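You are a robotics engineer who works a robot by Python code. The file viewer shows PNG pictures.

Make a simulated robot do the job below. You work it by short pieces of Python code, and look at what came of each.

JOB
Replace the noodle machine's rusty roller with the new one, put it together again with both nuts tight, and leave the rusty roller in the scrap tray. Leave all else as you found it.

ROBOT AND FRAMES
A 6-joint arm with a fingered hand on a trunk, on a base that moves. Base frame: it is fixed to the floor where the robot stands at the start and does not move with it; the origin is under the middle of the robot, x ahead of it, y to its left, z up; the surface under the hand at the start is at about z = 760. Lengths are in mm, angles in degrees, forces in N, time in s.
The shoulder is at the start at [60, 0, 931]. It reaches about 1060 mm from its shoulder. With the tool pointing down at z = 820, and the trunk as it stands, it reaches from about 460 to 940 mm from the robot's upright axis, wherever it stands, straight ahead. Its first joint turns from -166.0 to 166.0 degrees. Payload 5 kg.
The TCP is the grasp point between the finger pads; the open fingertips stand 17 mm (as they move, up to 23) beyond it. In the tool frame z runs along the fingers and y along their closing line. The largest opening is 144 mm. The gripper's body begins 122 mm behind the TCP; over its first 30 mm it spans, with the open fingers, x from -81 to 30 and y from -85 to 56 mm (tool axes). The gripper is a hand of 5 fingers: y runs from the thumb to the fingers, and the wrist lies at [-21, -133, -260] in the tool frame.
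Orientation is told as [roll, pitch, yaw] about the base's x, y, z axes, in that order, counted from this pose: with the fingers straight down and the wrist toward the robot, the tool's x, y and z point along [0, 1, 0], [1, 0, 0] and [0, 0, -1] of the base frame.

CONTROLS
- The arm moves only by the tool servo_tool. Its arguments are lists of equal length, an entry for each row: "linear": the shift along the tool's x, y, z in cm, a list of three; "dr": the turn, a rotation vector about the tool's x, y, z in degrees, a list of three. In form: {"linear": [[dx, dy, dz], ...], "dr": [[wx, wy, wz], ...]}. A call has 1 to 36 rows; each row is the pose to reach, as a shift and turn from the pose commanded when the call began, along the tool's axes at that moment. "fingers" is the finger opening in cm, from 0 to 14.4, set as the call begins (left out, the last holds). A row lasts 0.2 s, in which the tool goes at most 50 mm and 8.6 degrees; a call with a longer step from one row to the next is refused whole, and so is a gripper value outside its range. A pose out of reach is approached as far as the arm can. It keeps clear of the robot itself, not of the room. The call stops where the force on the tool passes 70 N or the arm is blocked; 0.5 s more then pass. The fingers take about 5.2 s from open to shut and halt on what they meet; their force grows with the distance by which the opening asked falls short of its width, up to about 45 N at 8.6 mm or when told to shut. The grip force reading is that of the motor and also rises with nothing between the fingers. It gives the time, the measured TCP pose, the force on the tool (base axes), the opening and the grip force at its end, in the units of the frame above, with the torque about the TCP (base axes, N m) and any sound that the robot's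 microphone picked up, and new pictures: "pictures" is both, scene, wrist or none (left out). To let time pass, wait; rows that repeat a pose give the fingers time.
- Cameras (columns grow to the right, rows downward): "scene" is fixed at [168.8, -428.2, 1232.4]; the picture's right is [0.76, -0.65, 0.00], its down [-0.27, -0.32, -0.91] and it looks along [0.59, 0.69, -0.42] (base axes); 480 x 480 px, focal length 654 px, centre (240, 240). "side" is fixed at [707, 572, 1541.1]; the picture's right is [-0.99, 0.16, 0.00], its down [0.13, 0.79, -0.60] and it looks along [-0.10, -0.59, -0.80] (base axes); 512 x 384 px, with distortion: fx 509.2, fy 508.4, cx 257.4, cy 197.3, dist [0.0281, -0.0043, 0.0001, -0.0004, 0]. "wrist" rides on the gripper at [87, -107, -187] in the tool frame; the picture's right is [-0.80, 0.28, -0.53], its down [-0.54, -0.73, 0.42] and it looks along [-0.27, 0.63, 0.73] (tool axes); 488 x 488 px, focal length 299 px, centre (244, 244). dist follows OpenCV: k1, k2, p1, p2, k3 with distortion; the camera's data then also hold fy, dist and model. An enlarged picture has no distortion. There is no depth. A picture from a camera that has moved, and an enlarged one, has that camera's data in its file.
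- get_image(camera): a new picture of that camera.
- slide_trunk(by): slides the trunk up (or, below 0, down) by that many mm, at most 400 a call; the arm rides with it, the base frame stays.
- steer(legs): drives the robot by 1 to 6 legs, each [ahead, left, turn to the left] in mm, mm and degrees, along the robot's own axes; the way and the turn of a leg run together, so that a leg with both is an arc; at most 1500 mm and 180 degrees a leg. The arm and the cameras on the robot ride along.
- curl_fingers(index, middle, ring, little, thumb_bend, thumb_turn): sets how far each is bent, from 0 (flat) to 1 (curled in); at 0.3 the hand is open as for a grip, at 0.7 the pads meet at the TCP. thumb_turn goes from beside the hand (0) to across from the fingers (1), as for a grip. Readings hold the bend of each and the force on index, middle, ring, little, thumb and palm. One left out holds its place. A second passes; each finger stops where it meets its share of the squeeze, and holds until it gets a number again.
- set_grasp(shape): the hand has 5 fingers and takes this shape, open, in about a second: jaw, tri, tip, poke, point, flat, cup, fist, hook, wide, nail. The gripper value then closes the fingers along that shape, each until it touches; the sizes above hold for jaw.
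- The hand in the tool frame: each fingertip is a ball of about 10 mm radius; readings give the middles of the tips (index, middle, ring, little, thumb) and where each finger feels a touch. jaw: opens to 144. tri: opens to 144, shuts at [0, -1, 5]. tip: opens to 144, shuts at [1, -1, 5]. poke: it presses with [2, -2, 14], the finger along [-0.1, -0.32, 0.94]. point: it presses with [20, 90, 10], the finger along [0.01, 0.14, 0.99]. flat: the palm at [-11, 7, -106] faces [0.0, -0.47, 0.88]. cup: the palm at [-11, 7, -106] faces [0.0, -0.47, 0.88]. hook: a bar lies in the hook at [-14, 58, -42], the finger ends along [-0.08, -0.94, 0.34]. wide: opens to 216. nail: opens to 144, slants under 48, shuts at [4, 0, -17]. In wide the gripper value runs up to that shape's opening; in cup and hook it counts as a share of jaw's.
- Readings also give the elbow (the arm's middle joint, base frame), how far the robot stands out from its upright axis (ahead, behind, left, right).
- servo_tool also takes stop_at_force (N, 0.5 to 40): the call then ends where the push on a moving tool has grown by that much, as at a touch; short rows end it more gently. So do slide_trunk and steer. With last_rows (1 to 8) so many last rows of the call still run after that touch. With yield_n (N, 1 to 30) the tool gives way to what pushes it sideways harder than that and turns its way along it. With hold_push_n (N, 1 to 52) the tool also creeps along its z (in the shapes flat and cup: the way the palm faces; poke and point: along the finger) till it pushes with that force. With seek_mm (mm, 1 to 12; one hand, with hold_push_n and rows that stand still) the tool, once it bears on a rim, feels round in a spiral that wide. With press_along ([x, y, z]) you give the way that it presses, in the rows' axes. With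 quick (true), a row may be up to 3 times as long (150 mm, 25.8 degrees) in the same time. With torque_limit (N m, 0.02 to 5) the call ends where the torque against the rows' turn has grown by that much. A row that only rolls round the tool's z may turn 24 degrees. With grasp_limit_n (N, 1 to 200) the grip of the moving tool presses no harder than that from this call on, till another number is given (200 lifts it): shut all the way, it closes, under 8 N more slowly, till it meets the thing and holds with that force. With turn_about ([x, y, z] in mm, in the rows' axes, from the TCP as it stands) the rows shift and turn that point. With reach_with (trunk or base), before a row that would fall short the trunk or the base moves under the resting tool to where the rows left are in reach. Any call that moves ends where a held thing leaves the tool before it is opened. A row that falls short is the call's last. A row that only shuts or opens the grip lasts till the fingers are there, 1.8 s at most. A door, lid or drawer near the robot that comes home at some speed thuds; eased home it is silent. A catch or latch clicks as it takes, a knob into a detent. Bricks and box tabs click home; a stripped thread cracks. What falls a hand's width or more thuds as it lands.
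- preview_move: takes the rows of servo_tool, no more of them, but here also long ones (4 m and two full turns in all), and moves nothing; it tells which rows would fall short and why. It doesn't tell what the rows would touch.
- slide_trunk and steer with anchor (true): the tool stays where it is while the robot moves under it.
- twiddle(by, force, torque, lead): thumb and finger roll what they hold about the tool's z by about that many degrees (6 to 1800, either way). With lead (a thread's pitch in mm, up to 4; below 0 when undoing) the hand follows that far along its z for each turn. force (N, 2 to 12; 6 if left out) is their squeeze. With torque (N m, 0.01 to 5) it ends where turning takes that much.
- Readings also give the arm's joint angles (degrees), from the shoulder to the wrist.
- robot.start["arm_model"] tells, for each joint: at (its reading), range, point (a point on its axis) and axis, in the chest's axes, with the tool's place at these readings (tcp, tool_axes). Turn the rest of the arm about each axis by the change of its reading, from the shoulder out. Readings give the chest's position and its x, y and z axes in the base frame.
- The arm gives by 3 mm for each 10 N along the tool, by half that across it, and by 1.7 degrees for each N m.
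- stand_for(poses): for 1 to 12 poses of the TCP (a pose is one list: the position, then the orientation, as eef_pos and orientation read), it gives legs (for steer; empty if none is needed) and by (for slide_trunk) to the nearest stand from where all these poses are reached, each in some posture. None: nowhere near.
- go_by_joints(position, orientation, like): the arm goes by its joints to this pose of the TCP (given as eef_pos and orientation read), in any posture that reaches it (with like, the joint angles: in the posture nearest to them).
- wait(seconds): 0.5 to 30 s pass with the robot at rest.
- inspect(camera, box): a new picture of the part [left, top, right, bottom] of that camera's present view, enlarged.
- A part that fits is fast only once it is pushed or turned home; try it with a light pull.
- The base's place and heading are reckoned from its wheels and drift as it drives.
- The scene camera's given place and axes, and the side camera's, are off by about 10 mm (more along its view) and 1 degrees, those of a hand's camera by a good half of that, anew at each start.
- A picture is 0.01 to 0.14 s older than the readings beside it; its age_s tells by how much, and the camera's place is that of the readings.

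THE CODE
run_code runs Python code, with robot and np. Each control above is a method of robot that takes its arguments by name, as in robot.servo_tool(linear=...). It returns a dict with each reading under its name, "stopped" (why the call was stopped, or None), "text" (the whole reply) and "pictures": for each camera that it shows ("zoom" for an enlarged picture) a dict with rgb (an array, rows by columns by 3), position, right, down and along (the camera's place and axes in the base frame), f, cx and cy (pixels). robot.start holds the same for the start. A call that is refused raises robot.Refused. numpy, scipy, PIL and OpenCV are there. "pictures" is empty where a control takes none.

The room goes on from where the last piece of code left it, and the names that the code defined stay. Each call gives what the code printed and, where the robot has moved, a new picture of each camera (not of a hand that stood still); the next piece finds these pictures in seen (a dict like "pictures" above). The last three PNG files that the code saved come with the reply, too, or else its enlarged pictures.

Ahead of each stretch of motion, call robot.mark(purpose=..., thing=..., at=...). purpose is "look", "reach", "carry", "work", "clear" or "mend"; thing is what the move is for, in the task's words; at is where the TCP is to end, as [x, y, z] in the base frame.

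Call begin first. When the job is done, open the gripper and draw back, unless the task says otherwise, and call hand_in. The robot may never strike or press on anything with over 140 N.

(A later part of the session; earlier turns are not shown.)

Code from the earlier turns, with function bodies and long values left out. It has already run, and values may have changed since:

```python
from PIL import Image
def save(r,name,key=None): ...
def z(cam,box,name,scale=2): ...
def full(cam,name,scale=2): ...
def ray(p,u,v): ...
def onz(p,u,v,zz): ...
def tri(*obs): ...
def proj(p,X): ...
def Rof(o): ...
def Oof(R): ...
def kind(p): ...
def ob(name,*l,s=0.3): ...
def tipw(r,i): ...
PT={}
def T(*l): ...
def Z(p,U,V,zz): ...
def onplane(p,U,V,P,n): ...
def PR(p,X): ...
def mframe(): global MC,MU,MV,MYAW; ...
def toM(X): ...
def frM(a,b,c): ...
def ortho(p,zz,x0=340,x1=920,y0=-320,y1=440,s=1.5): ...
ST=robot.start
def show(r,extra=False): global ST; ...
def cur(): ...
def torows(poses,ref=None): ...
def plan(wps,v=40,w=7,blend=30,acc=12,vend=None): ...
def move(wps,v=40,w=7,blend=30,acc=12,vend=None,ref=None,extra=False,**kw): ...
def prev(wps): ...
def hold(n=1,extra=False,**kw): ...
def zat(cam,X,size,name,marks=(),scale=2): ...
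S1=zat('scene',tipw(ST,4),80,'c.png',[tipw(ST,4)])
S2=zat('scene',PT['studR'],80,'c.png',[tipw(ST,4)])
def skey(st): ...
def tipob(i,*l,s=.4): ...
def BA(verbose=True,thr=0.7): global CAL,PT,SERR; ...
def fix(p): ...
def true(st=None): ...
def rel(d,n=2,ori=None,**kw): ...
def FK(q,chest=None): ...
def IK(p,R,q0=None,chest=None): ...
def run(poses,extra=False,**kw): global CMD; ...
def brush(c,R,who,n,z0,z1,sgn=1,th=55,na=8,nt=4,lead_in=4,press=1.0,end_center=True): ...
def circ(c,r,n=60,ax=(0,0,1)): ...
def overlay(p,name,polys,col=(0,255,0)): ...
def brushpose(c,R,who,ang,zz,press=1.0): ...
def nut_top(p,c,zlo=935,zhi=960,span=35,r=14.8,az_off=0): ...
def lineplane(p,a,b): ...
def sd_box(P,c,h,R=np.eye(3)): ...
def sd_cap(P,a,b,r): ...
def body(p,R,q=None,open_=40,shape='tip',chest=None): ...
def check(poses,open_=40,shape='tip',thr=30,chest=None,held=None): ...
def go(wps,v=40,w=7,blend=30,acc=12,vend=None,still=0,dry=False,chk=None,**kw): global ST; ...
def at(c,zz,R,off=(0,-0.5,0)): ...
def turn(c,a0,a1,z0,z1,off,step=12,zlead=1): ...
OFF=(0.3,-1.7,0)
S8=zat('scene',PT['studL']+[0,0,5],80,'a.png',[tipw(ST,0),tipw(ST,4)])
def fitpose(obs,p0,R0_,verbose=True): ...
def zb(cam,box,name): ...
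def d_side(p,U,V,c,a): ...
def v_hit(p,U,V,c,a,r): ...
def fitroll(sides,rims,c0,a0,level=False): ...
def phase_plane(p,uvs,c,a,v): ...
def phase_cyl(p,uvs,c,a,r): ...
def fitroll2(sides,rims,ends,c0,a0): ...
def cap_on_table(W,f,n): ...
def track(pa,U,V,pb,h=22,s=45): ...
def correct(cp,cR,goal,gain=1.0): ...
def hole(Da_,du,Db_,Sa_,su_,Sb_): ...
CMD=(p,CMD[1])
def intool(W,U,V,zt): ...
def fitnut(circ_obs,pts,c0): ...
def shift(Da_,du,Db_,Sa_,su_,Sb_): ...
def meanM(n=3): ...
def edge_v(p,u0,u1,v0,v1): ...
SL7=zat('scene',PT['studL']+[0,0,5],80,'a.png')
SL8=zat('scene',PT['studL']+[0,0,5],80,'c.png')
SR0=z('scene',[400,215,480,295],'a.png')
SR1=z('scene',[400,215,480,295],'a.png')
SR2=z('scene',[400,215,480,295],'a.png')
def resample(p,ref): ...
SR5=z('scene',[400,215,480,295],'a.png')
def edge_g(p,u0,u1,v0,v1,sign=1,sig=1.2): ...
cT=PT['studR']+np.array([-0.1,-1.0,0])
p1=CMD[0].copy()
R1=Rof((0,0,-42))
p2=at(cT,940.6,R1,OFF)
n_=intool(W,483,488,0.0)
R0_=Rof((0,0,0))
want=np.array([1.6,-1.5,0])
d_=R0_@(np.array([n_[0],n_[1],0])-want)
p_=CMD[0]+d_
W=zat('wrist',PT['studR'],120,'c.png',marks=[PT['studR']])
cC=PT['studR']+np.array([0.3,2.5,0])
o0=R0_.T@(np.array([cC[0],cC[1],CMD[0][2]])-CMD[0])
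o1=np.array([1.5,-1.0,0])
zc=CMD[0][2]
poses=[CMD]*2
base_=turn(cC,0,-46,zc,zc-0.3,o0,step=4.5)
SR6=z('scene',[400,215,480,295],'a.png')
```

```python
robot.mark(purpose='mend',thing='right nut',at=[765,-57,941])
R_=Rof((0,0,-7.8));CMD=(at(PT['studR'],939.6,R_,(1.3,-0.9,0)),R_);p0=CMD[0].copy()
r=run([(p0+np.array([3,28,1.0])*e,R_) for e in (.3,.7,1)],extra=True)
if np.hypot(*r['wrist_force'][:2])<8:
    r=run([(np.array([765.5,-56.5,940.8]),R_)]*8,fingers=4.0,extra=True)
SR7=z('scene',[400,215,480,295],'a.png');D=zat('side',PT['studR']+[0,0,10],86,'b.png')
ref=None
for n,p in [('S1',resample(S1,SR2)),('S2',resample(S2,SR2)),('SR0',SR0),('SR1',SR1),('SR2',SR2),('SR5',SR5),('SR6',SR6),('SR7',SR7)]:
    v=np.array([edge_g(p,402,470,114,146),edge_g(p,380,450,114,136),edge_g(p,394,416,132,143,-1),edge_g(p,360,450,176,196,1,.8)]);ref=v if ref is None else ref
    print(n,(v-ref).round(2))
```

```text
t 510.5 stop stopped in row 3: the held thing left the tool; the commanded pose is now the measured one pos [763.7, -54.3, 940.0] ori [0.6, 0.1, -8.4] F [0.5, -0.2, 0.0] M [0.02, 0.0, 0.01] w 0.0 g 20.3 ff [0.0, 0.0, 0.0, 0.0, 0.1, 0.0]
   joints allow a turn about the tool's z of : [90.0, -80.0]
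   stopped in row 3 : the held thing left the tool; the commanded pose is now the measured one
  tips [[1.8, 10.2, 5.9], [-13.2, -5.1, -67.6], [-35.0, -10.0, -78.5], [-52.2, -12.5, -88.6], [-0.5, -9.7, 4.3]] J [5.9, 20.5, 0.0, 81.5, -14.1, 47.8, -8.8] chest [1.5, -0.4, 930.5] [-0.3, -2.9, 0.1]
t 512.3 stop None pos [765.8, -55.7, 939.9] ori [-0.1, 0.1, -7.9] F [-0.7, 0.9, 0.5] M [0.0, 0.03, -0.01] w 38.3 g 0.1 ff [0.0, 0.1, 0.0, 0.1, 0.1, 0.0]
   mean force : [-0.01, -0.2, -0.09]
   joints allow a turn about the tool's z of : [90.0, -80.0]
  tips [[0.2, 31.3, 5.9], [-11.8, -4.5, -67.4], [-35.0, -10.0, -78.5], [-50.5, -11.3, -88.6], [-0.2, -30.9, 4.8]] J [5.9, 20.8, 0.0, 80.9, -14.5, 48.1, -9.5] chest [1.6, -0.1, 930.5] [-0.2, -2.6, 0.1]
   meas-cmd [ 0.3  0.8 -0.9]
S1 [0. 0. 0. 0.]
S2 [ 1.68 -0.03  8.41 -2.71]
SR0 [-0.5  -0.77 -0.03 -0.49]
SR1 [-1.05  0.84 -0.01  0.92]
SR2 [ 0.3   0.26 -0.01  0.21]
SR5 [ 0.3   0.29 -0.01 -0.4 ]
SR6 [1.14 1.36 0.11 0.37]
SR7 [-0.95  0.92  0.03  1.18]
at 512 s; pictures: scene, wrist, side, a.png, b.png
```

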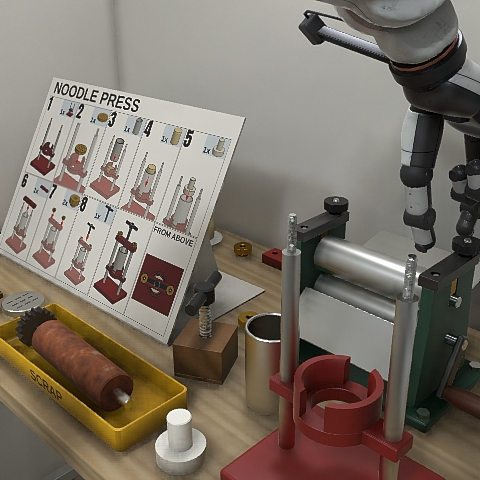

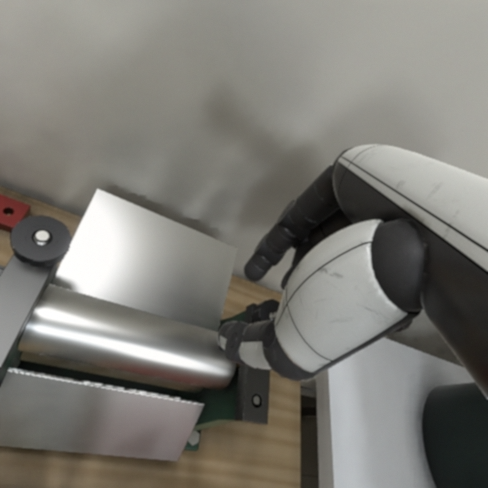

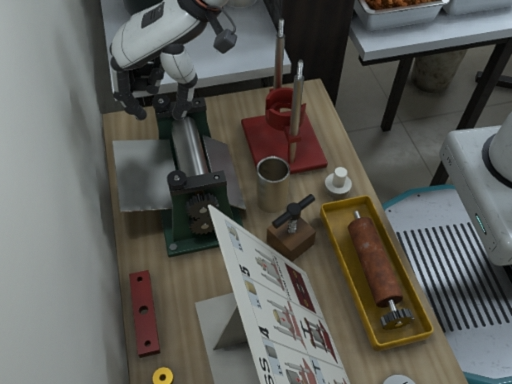

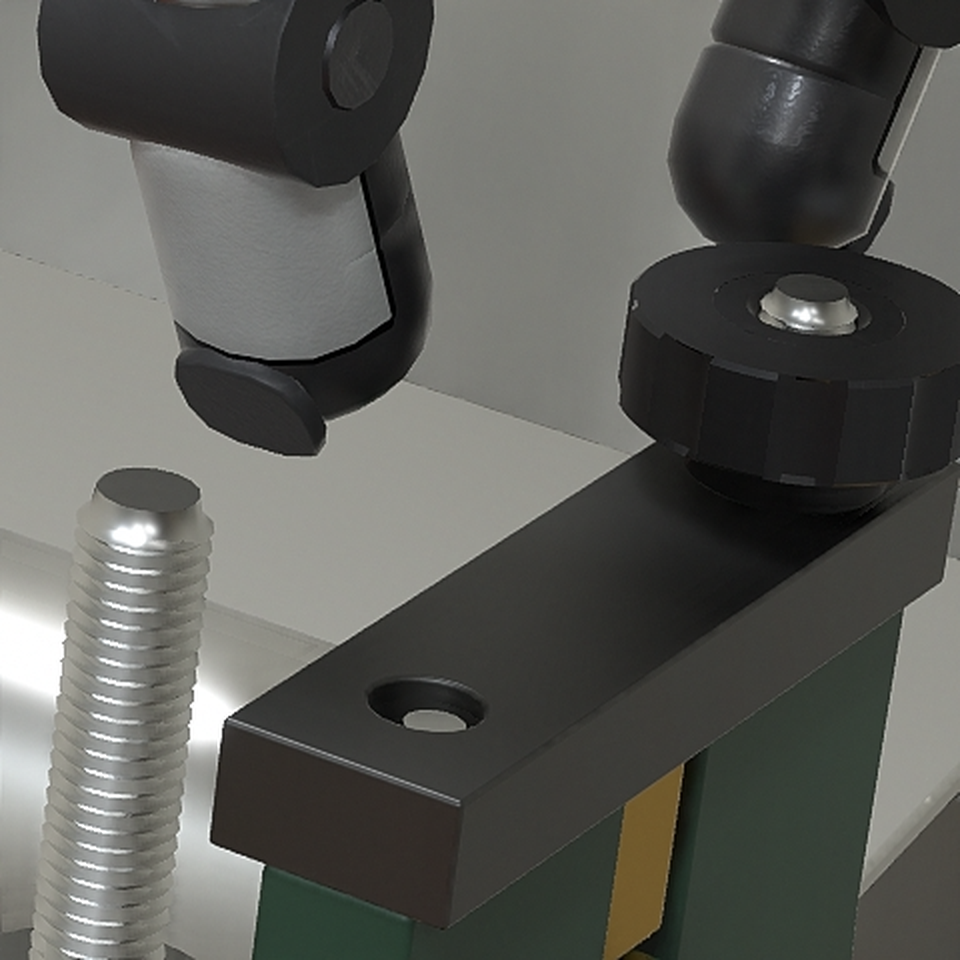

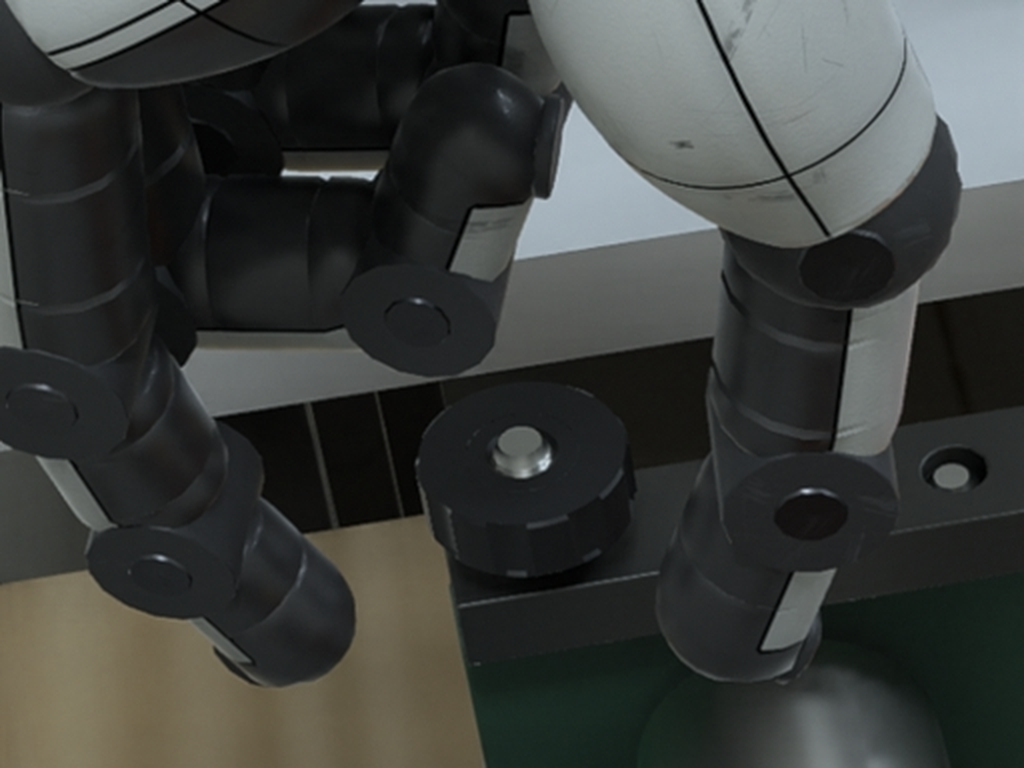

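```python
robot.mark(purpose='mend',thing='right nut',at=[763,-86,939])
R_=Rof((0,0,-15));o1=np.array([1.8,-1.3,0])
r=go([(at(PT['studR'],939.4,R_,o1),R_)],v=10,acc=6,vend=4)
W=zat('wrist',PT['studR'],120,'c.png',marks=[PT['studR']]);D=zat('side',PT['studR']+[0,0,10],86,'b.png');S=z('scene',[400,215,480,295],'a.png')
print(ST['fingertips'])
```

```text
t 513.8 stop None pos [760.5, -86.2, 938.6] ori [0.1, -0.2, -14.9] F [-0.2, 0.2, 0.8] M [0.03, 0.08, 0.0] w 38.2 g 0.1 ff [0.0, 0.0, 0.0, 0.1, 1.8, 0.1]
   touch : [None, None, None, None, [0.6, -34.9, 17.7]]
   joints allow a turn about the tool's z of : [90.0, -80.0]
   meas-cmd [-2.1 -0.  -0.8]
c.png [761.8 -84.1 939.8] [488.6 488.9]
[[0.2, 31.3, 5.9], [-11.8, -4.5, -67.4], [-35.0, -10.0, -78.5], [-50.5, -11.3, -88.6], [-0.2, -30.9, 4.8]]
at 514 s; pictures: scene, wrist, side, c.png, b.png, a.png
```

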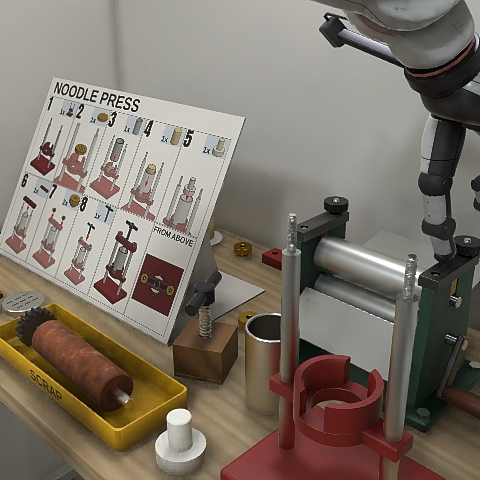

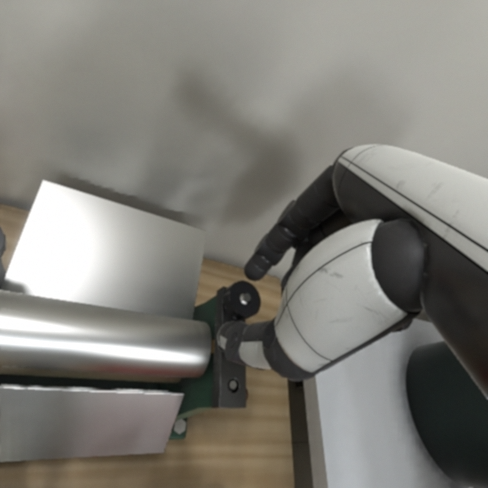

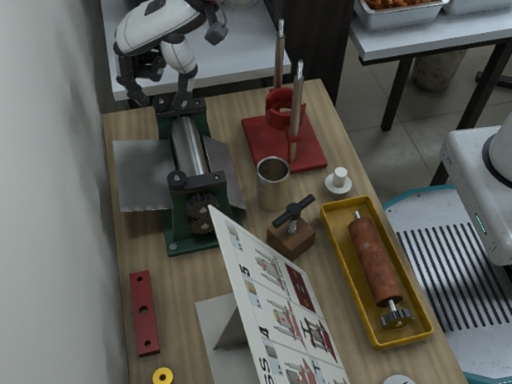

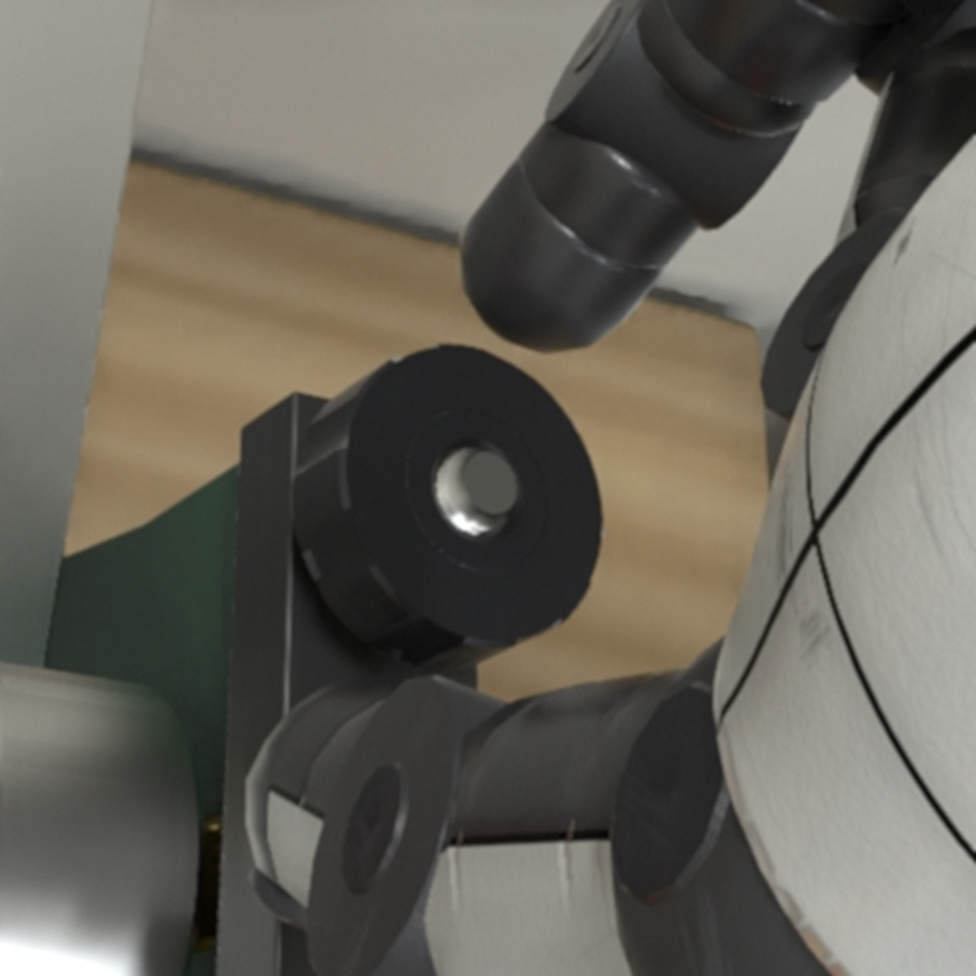

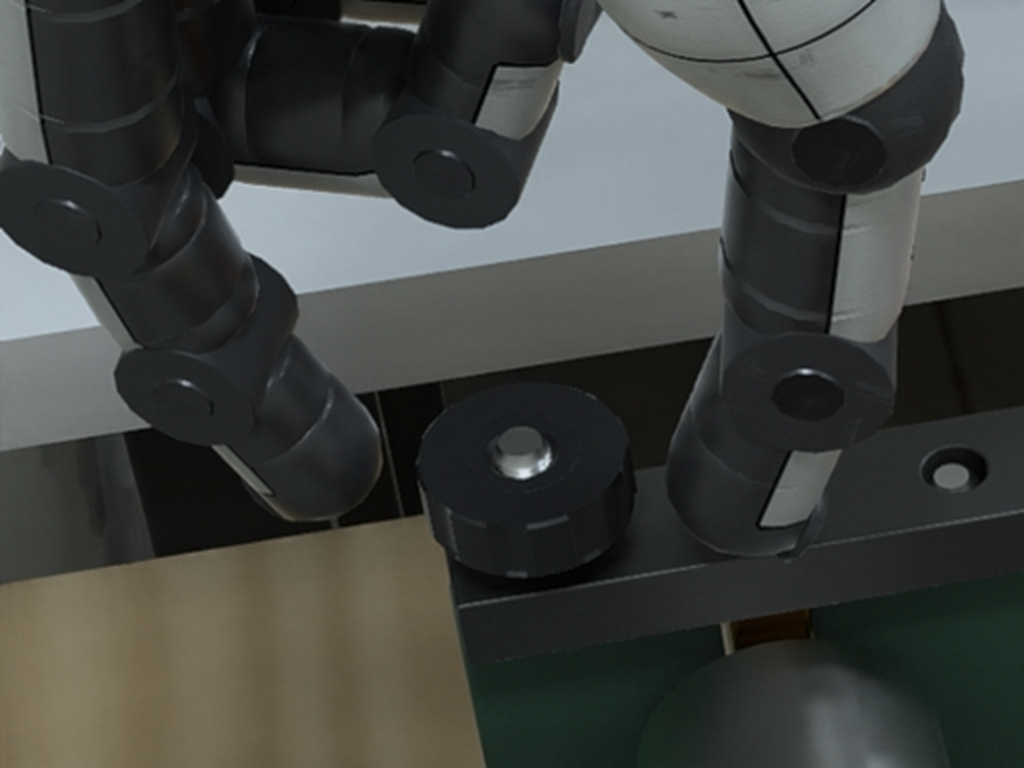

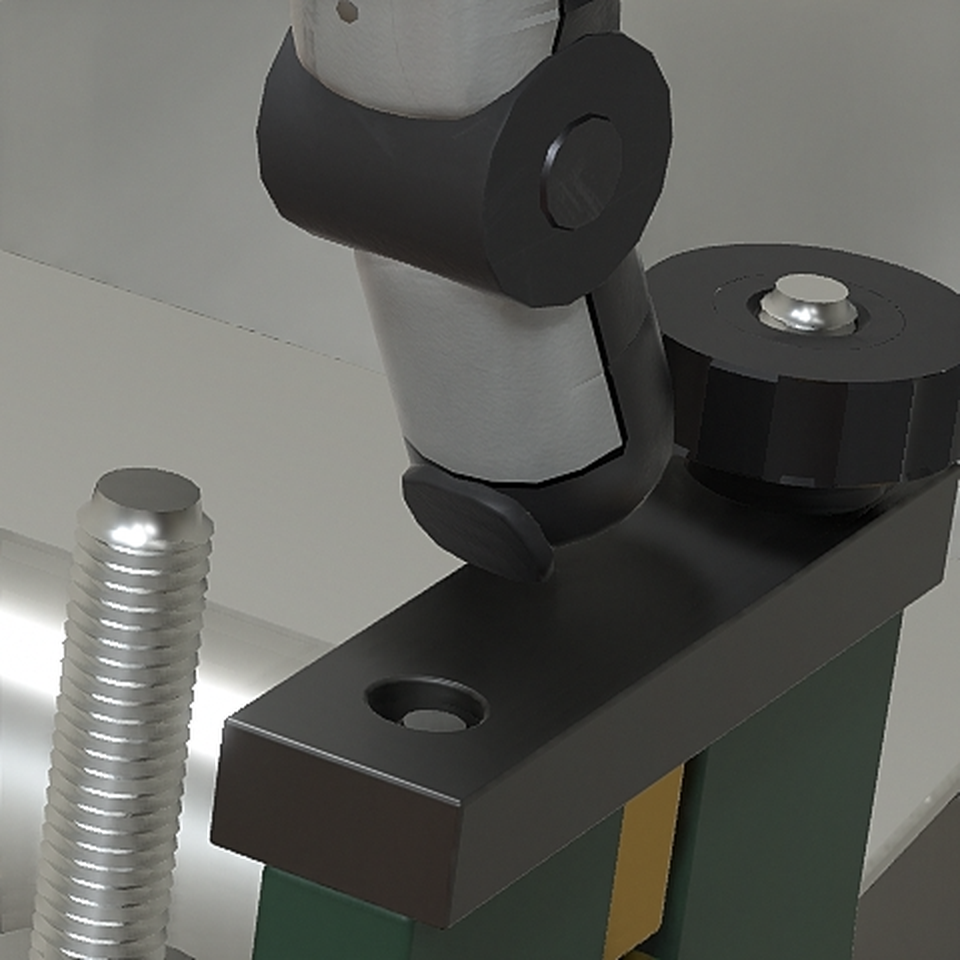

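```python
print(intool(W,492,483,-0.5))
R_=Rof((0,0,-17));o1=np.array([1.8,-1.6,0])
r=run([(at(PT['studR'],940.0,R_,o1),R_)]*8,fingers=0,grasp_limit_n=17,extra=True)
SR8=z('scene',[400,215,480,295],'a.png');D=zat('side',PT['studR']+[0,0,10],86,'b.png')
```

```text
[ 1.86  1.93 -0.5 ]
t 515.9 stop None pos [762.4, -86.0, 939.5] ori [0.0, -0.1, -17.0] F [-2.8, -1.2, 1.0] M [-0.01, 0.01, -0.04] w 21.4 g 15.5 ff [13.1, 0.1, 0.0, 0.0, 15.0, 0.1]
   mean force : [-0.74, -0.44, 0.16]
   touch : [[3.7, 14.3, 6.1], None, None, None, [0.2, -15.5, 3.9]]
   joints allow a turn about the tool's z of : [80.0, -90.0]
  tips [[1.4, 20.1, 6.1], [-11.5, -4.1, -81.9], [-34.7, -8.1, -92.9], [-51.3, -8.0, -100.6], [0.2, -23.3, 4.3]] J [6.8, 20.7, 0.0, 81.3, -21.8, 48.6, 2.3] chest [1.5, -0.2, 930.5] [-0.2, -2.6, 0.1]
   meas-cmd [-0.4  0.3 -0.5]
at 516 s; pictures: scene, wrist, side, a.png, b.png
```

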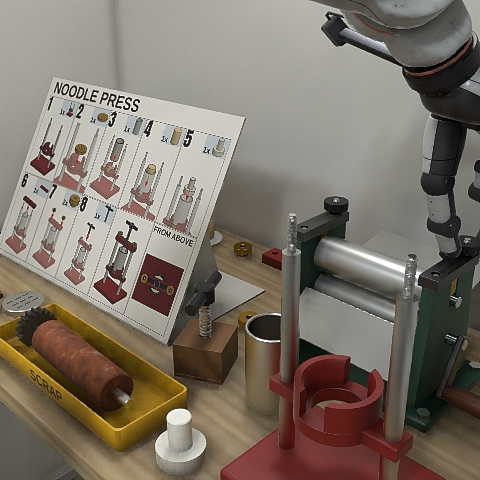

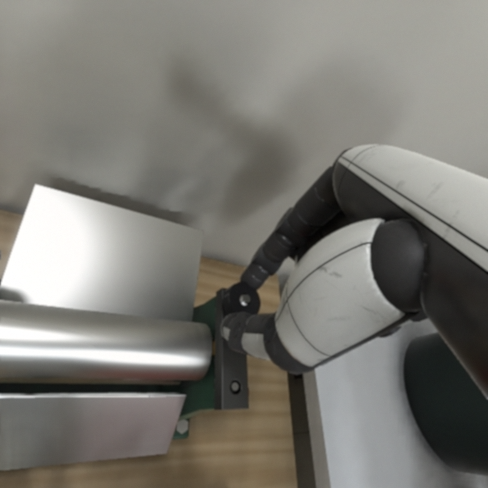

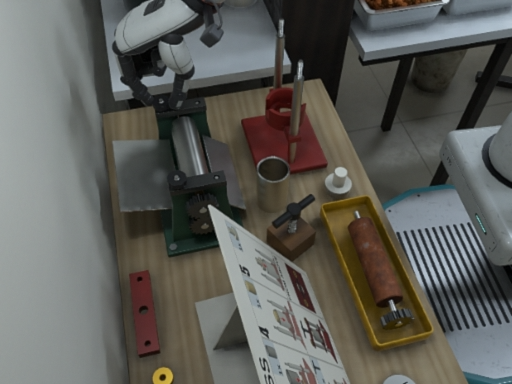

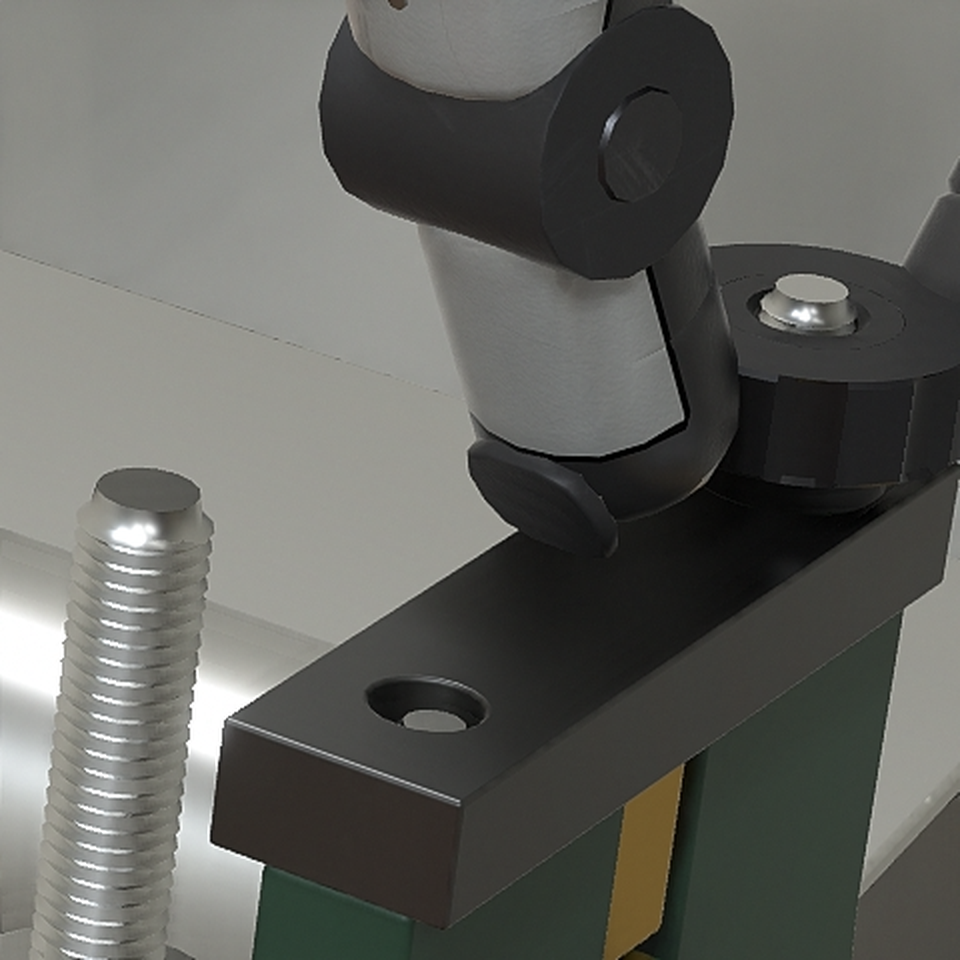

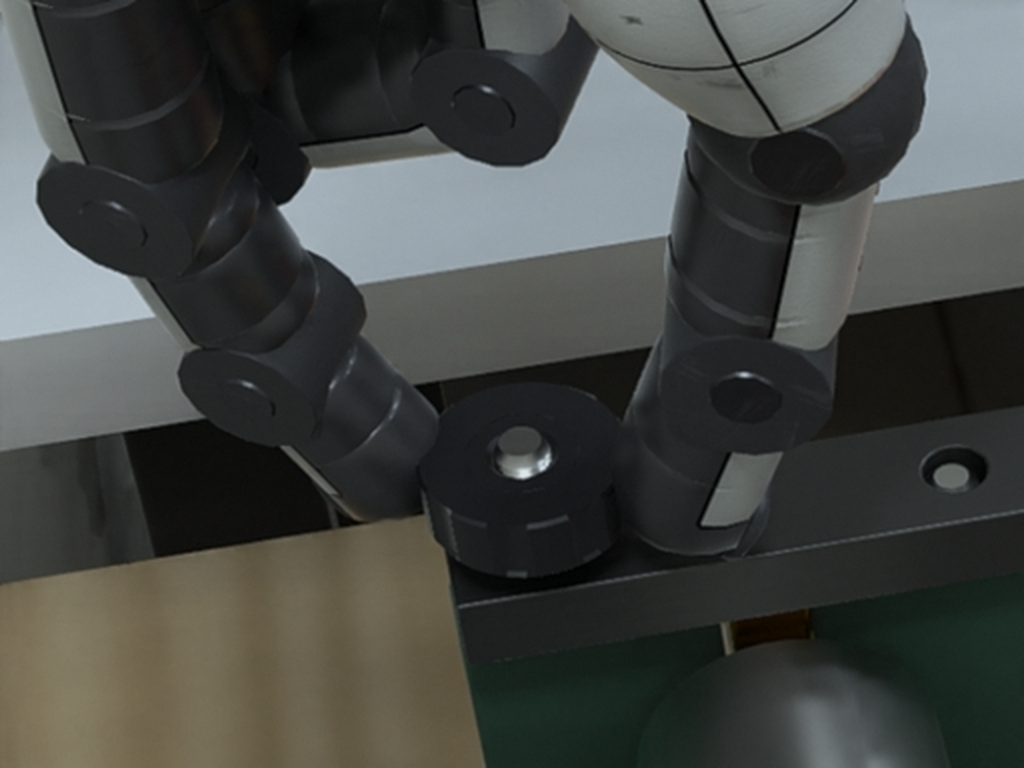

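```python
robot.mark(purpose='work',thing='right nut',at=[762,-86,938])
poses=turn(PT['studR'],-17,-47,940.0,939.0,o1,step=5)
r=run(poses,torque_limit=0.45,stop_at_force=12,extra=True)
SR9=z('scene',[400,215,480,295],'a.png');D=zat('side',PT['studR']+[0,0,10],86,'b.png')
def strip(ps,name):
    ims=[]
    for p in ps:
        c=p['rgb'][110:270,300:480].astype(float);c=np.clip((c/80)**.8*255,0,255).astype(np.uint8);ims.append(np.array(Image.fromarray(c).resize((540,480),Image.LANCZOS)))
    Image.fromarray(np.vstack(ims)).save(name)
strip([SR8,SR9],'c.png')
```

```text
t 517.7 stop None pos [761.9, -85.5, 938.4] ori [0.1, -0.2, -46.5] F [1.9, -1.2, 0.3] M [-0.02, -0.03, 0.25] w 19.6 g 17.1 ff [19.4, 0.0, 0.0, 0.1, 17.2, 0.0]
   touch : [[0.5, 12.3, 5.7], None, None, None, [-2.6, -15.0, 3.6]]
   joints allow a turn about the tool's z of : [50.0, -120.0]
  tips [[1.8, 20.0, 5.7], [-11.8, -3.0, -83.1], [-34.5, -7.1, -93.1], [-51.3, -8.0, -100.6], [-4.8, -23.0, 4.3]] J [0.4, 24.3, 0.0, 76.3, -49.5, 65.6, 40.9] chest [1.8, -0.2, 930.5] [-0.2, -2.6, 0.1]
   meas-cmd [ 0.3  1.  -0.6]
at 518 s; pictures: scene, wrist, side, a.png, b.png, c.png
```

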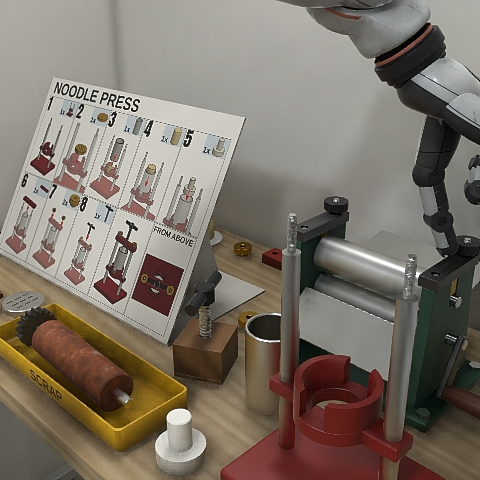

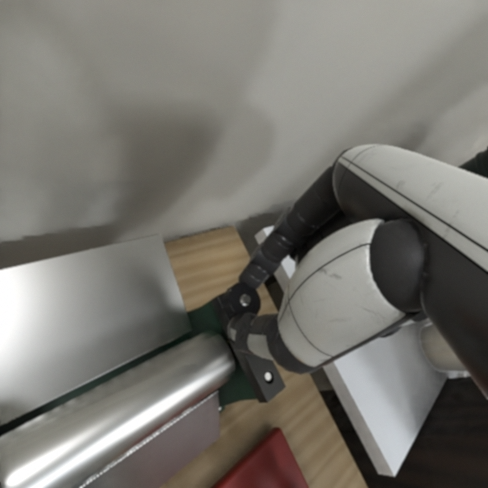

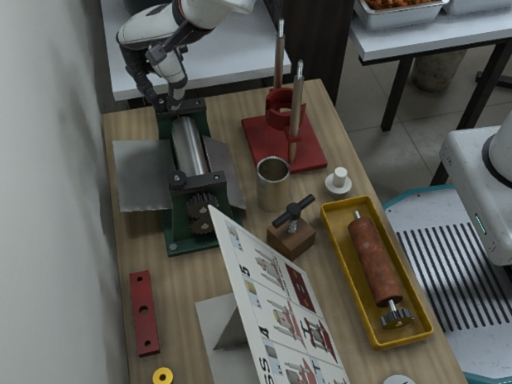

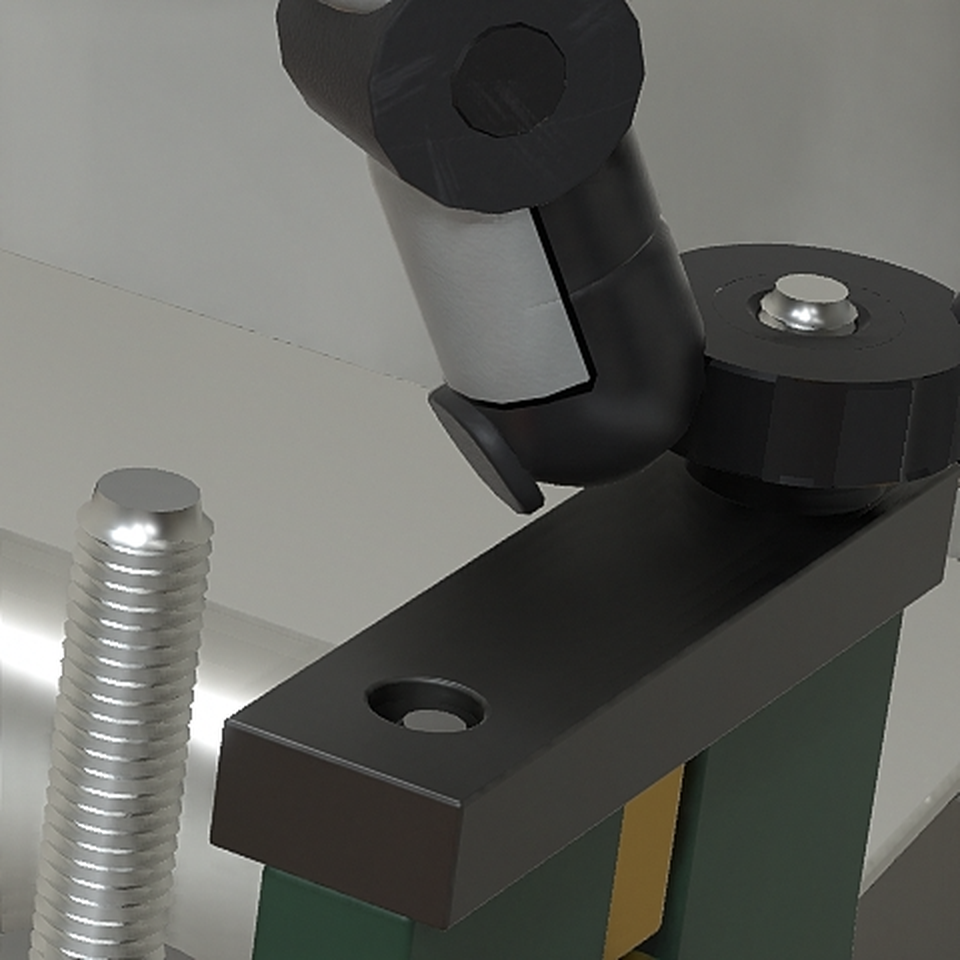

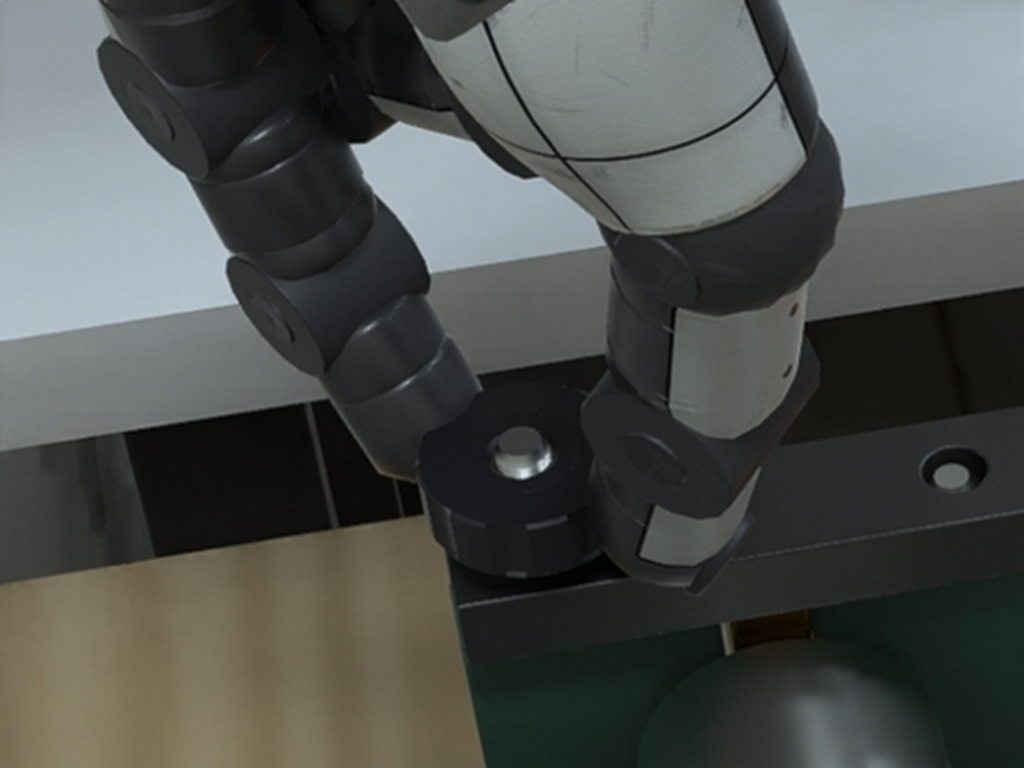

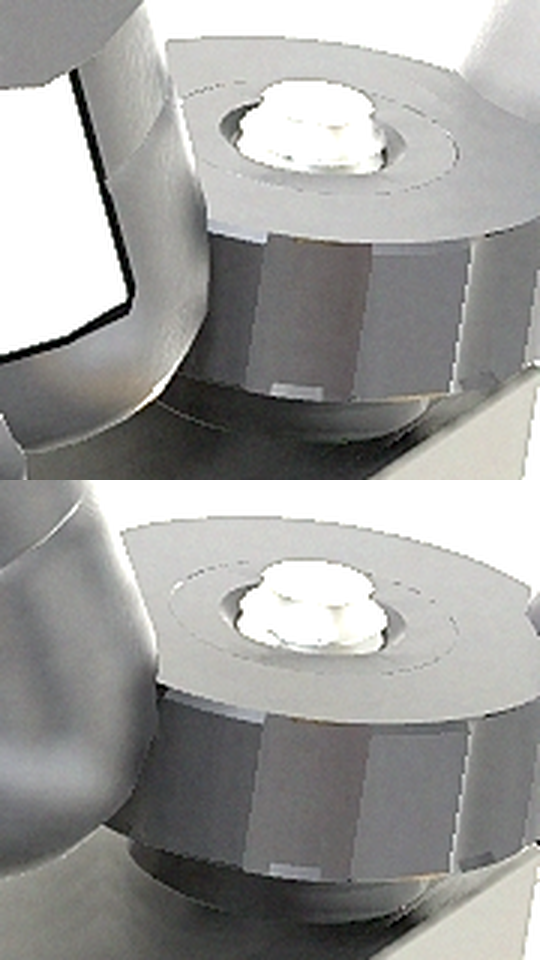

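```python
poses=turn(PT['studR'],-47,-70,939.0,938.8,o1,step=6);check(poses,thr=50,open_=22)
r=run(poses,torque_limit=0.25,stop_at_force=12,extra=True)
SR10=z('scene',[400,215,480,295],'a.png');D=zat('side',PT['studR']+[0,0,10],86,'b.png')
strip([SR9,SR10],'c.png')
```

```text
ikerr 0.0 minJ3 64 q [ -3.  32.  64. -63.  89.  54.] {'cheekR': (2, 'thumb', 0), 'studR': (4, 'thumb', 0), 'wall': (40, 'cam', 4)}
t 519.6 stop stopped in row 5: the force on the tool changed by as much as was asked; the commanded pose now lies on the row's line, as far along as the tool got pos [755.2, -88.7, 939.4] ori [0.0, -0.2, -69.7] F [-9.2, -4.2, -0.1] M [-0.07, 0.06, 0.24] w 20.4 g 16.9 ff [15.2, 0.0, 0.0, 0.0, 20.3, 0.1]
   touch : [[2.0, 11.3, 4.7], None, None, None, [2.8, -14.4, 4.1]]
   joints allow a turn about the tool's z of : [30.0, -140.0]
   stopped in row 5 : the force on the tool changed by as much as was asked; the commanded pose now lies on the row's line, as far along as the tool got
  tips [[1.3, 17.1, 5.0], [-11.8, -3.0, -83.1], [-34.5, -7.1, -93.1], [-51.3, -8.0, -100.6], [-1.7, -20.4, 3.6]] J [-2.7, 31.2, 0.0, 66.1, -62.5, 87.5, 54.8] chest [1.2, -0.3, 930.5] [-0.2, -2.6, 0.1]
at 520 s; pictures: scene, wrist, side, a.png, b.png, c.png
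```

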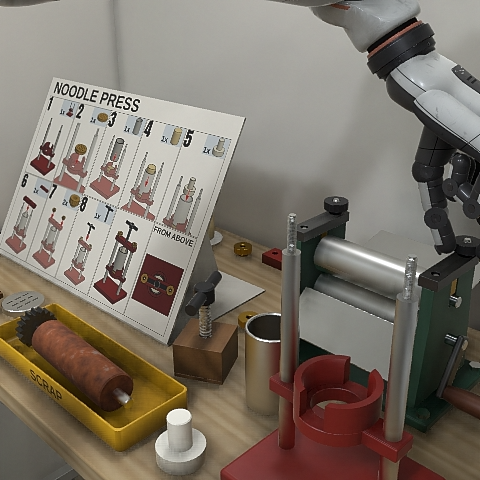

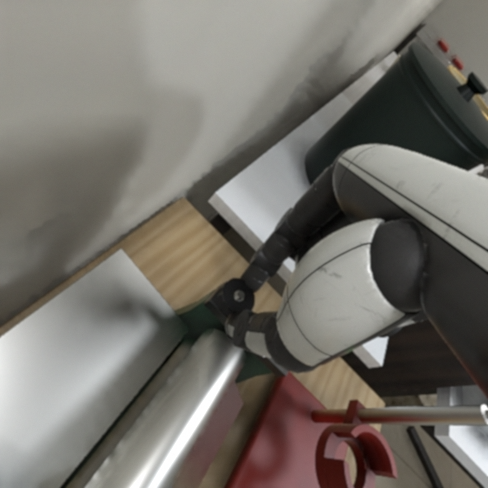

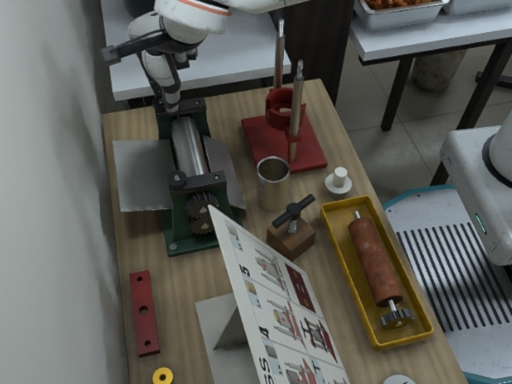

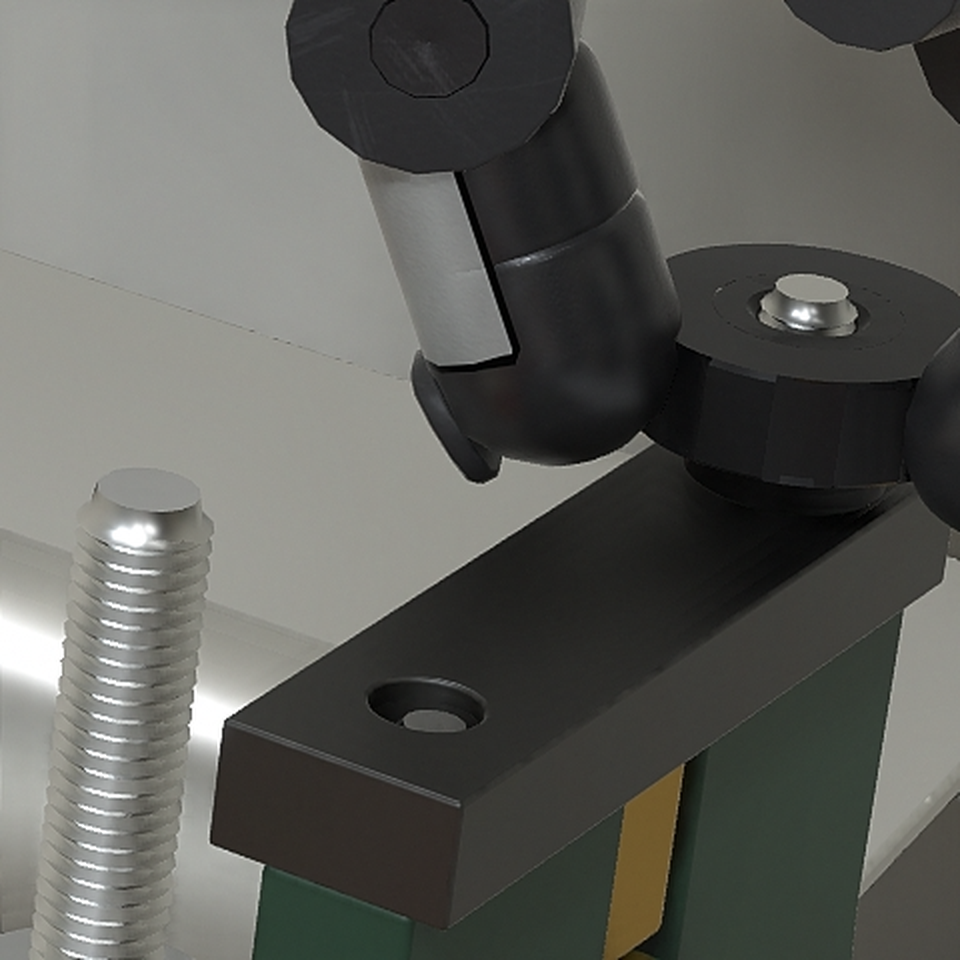

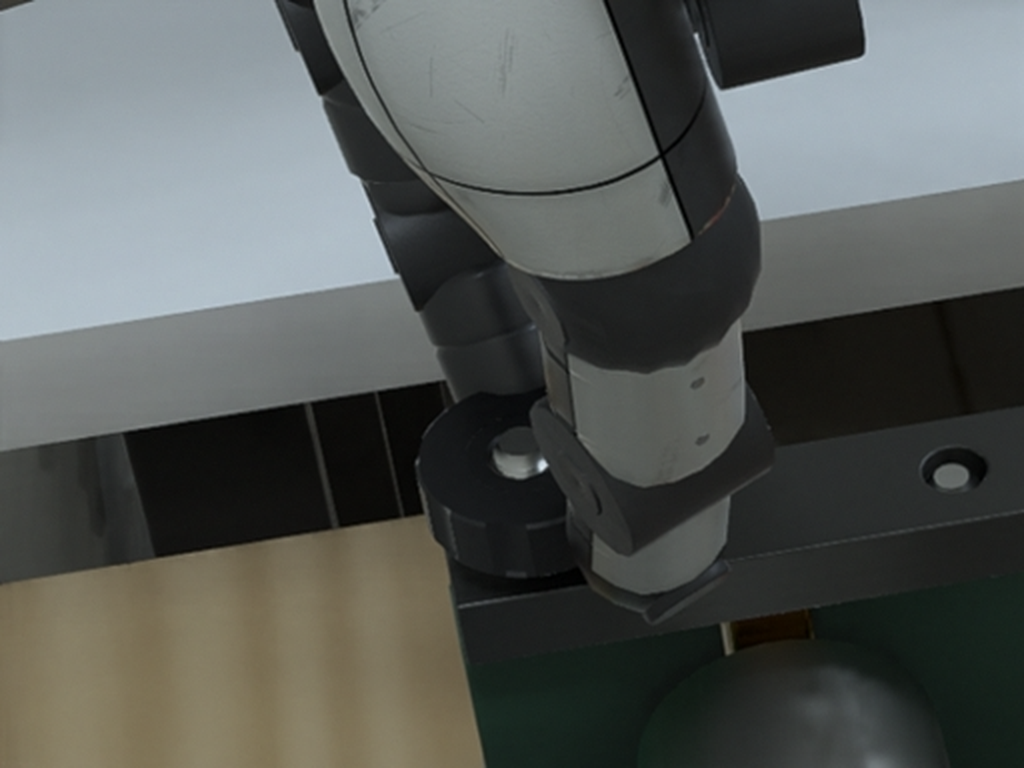

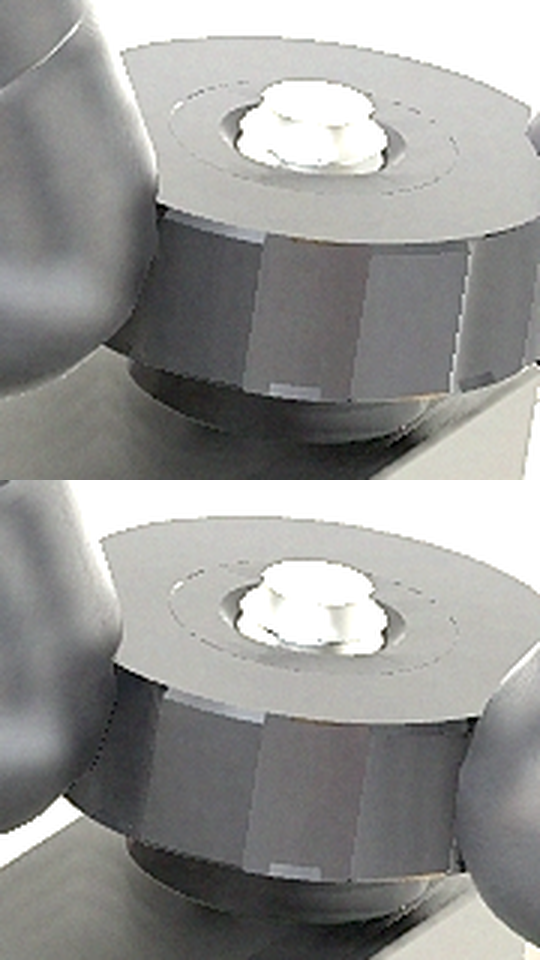

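```python
Sfree=S
robot.mark(purpose='clear',thing='right nut',at=[760,-86,939])
R_=Rof((0,0,-70));CMD=(at(PT['studR'],938.8,R_,o1),R_)
r=run([CMD],fingers=4.6,extra=True)
SR11=z('scene',[400,215,480,295],'a.png');SL9=zat('scene',PT['studL']+[0,0,5],80,'b.png')
ref=None
for n,p in [('S1',resample(S1,SR2)),('SR0',SR0),('SR1',SR1),('SR2',SR2),('SR5',SR5),('Sfree',Sfree),('SR8',SR8),('SR9',SR9),('SR10',SR10),('SR11',SR11)]:
    v=np.array([edge_g(p,380,450,114,136),edge_g(p,394,416,132,143,-1)]);ref=v if ref is None else ref
    print(n,(v-ref).round(2))
print('L',[round(edge_g(p,207,263,242,256)-edge_g(S8,207,263,242,256),2) for p in (SL7,SL8,SL9)])
strip([SR10,SR11],'c.png')
```

```text
t 521.6 stop None pos [755.3, -88.5, 939.2] ori [-0.1, -0.1, -69.8] F [0.1, 0.3, 0.4] M [0.01, 0.0, 0.02] w 48.1 g 0.0 ff [0.0, 0.1, 0.0, 0.0, 0.0, 0.0]
   mean force : [-1.92, -1.19, 0.52]
   joints allow a turn about the tool's z of : [30.0, -140.0]
  tips [[-0.2, 34.6, 6.8], [-12.5, -5.5, -70.0], [-35.3, -10.1, -82.2], [-52.4, -12.5, -88.8], [0.0, -33.9, 4.5]] J [-2.7, 31.1, 0.0, 66.2, -62.5, 87.6, 54.7] chest [1.8, -0.0, 930.5] [-0.2, -2.5, 0.1]
   meas-cmd [-5.4 -2.3  0.4]
S1 [0. 0.]
SR0 [-0.77 -0.03]
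SR1 [ 0.84 -0.01]
SR2 [ 0.26 -0.01]
SR5 [ 0.29 -0.01]
Sfree [0.91 0.  ]
SR8 [ 0.91 -0.  ]
SR9 [1.06 0.  ]
SR10 [1.03 0.  ]
SR11 [ 0.25 -0.01]
L [0.22, 0.24, 0.21]
at 522 s; pictures: scene, wrist, side, a.png, b.png, c.png
```

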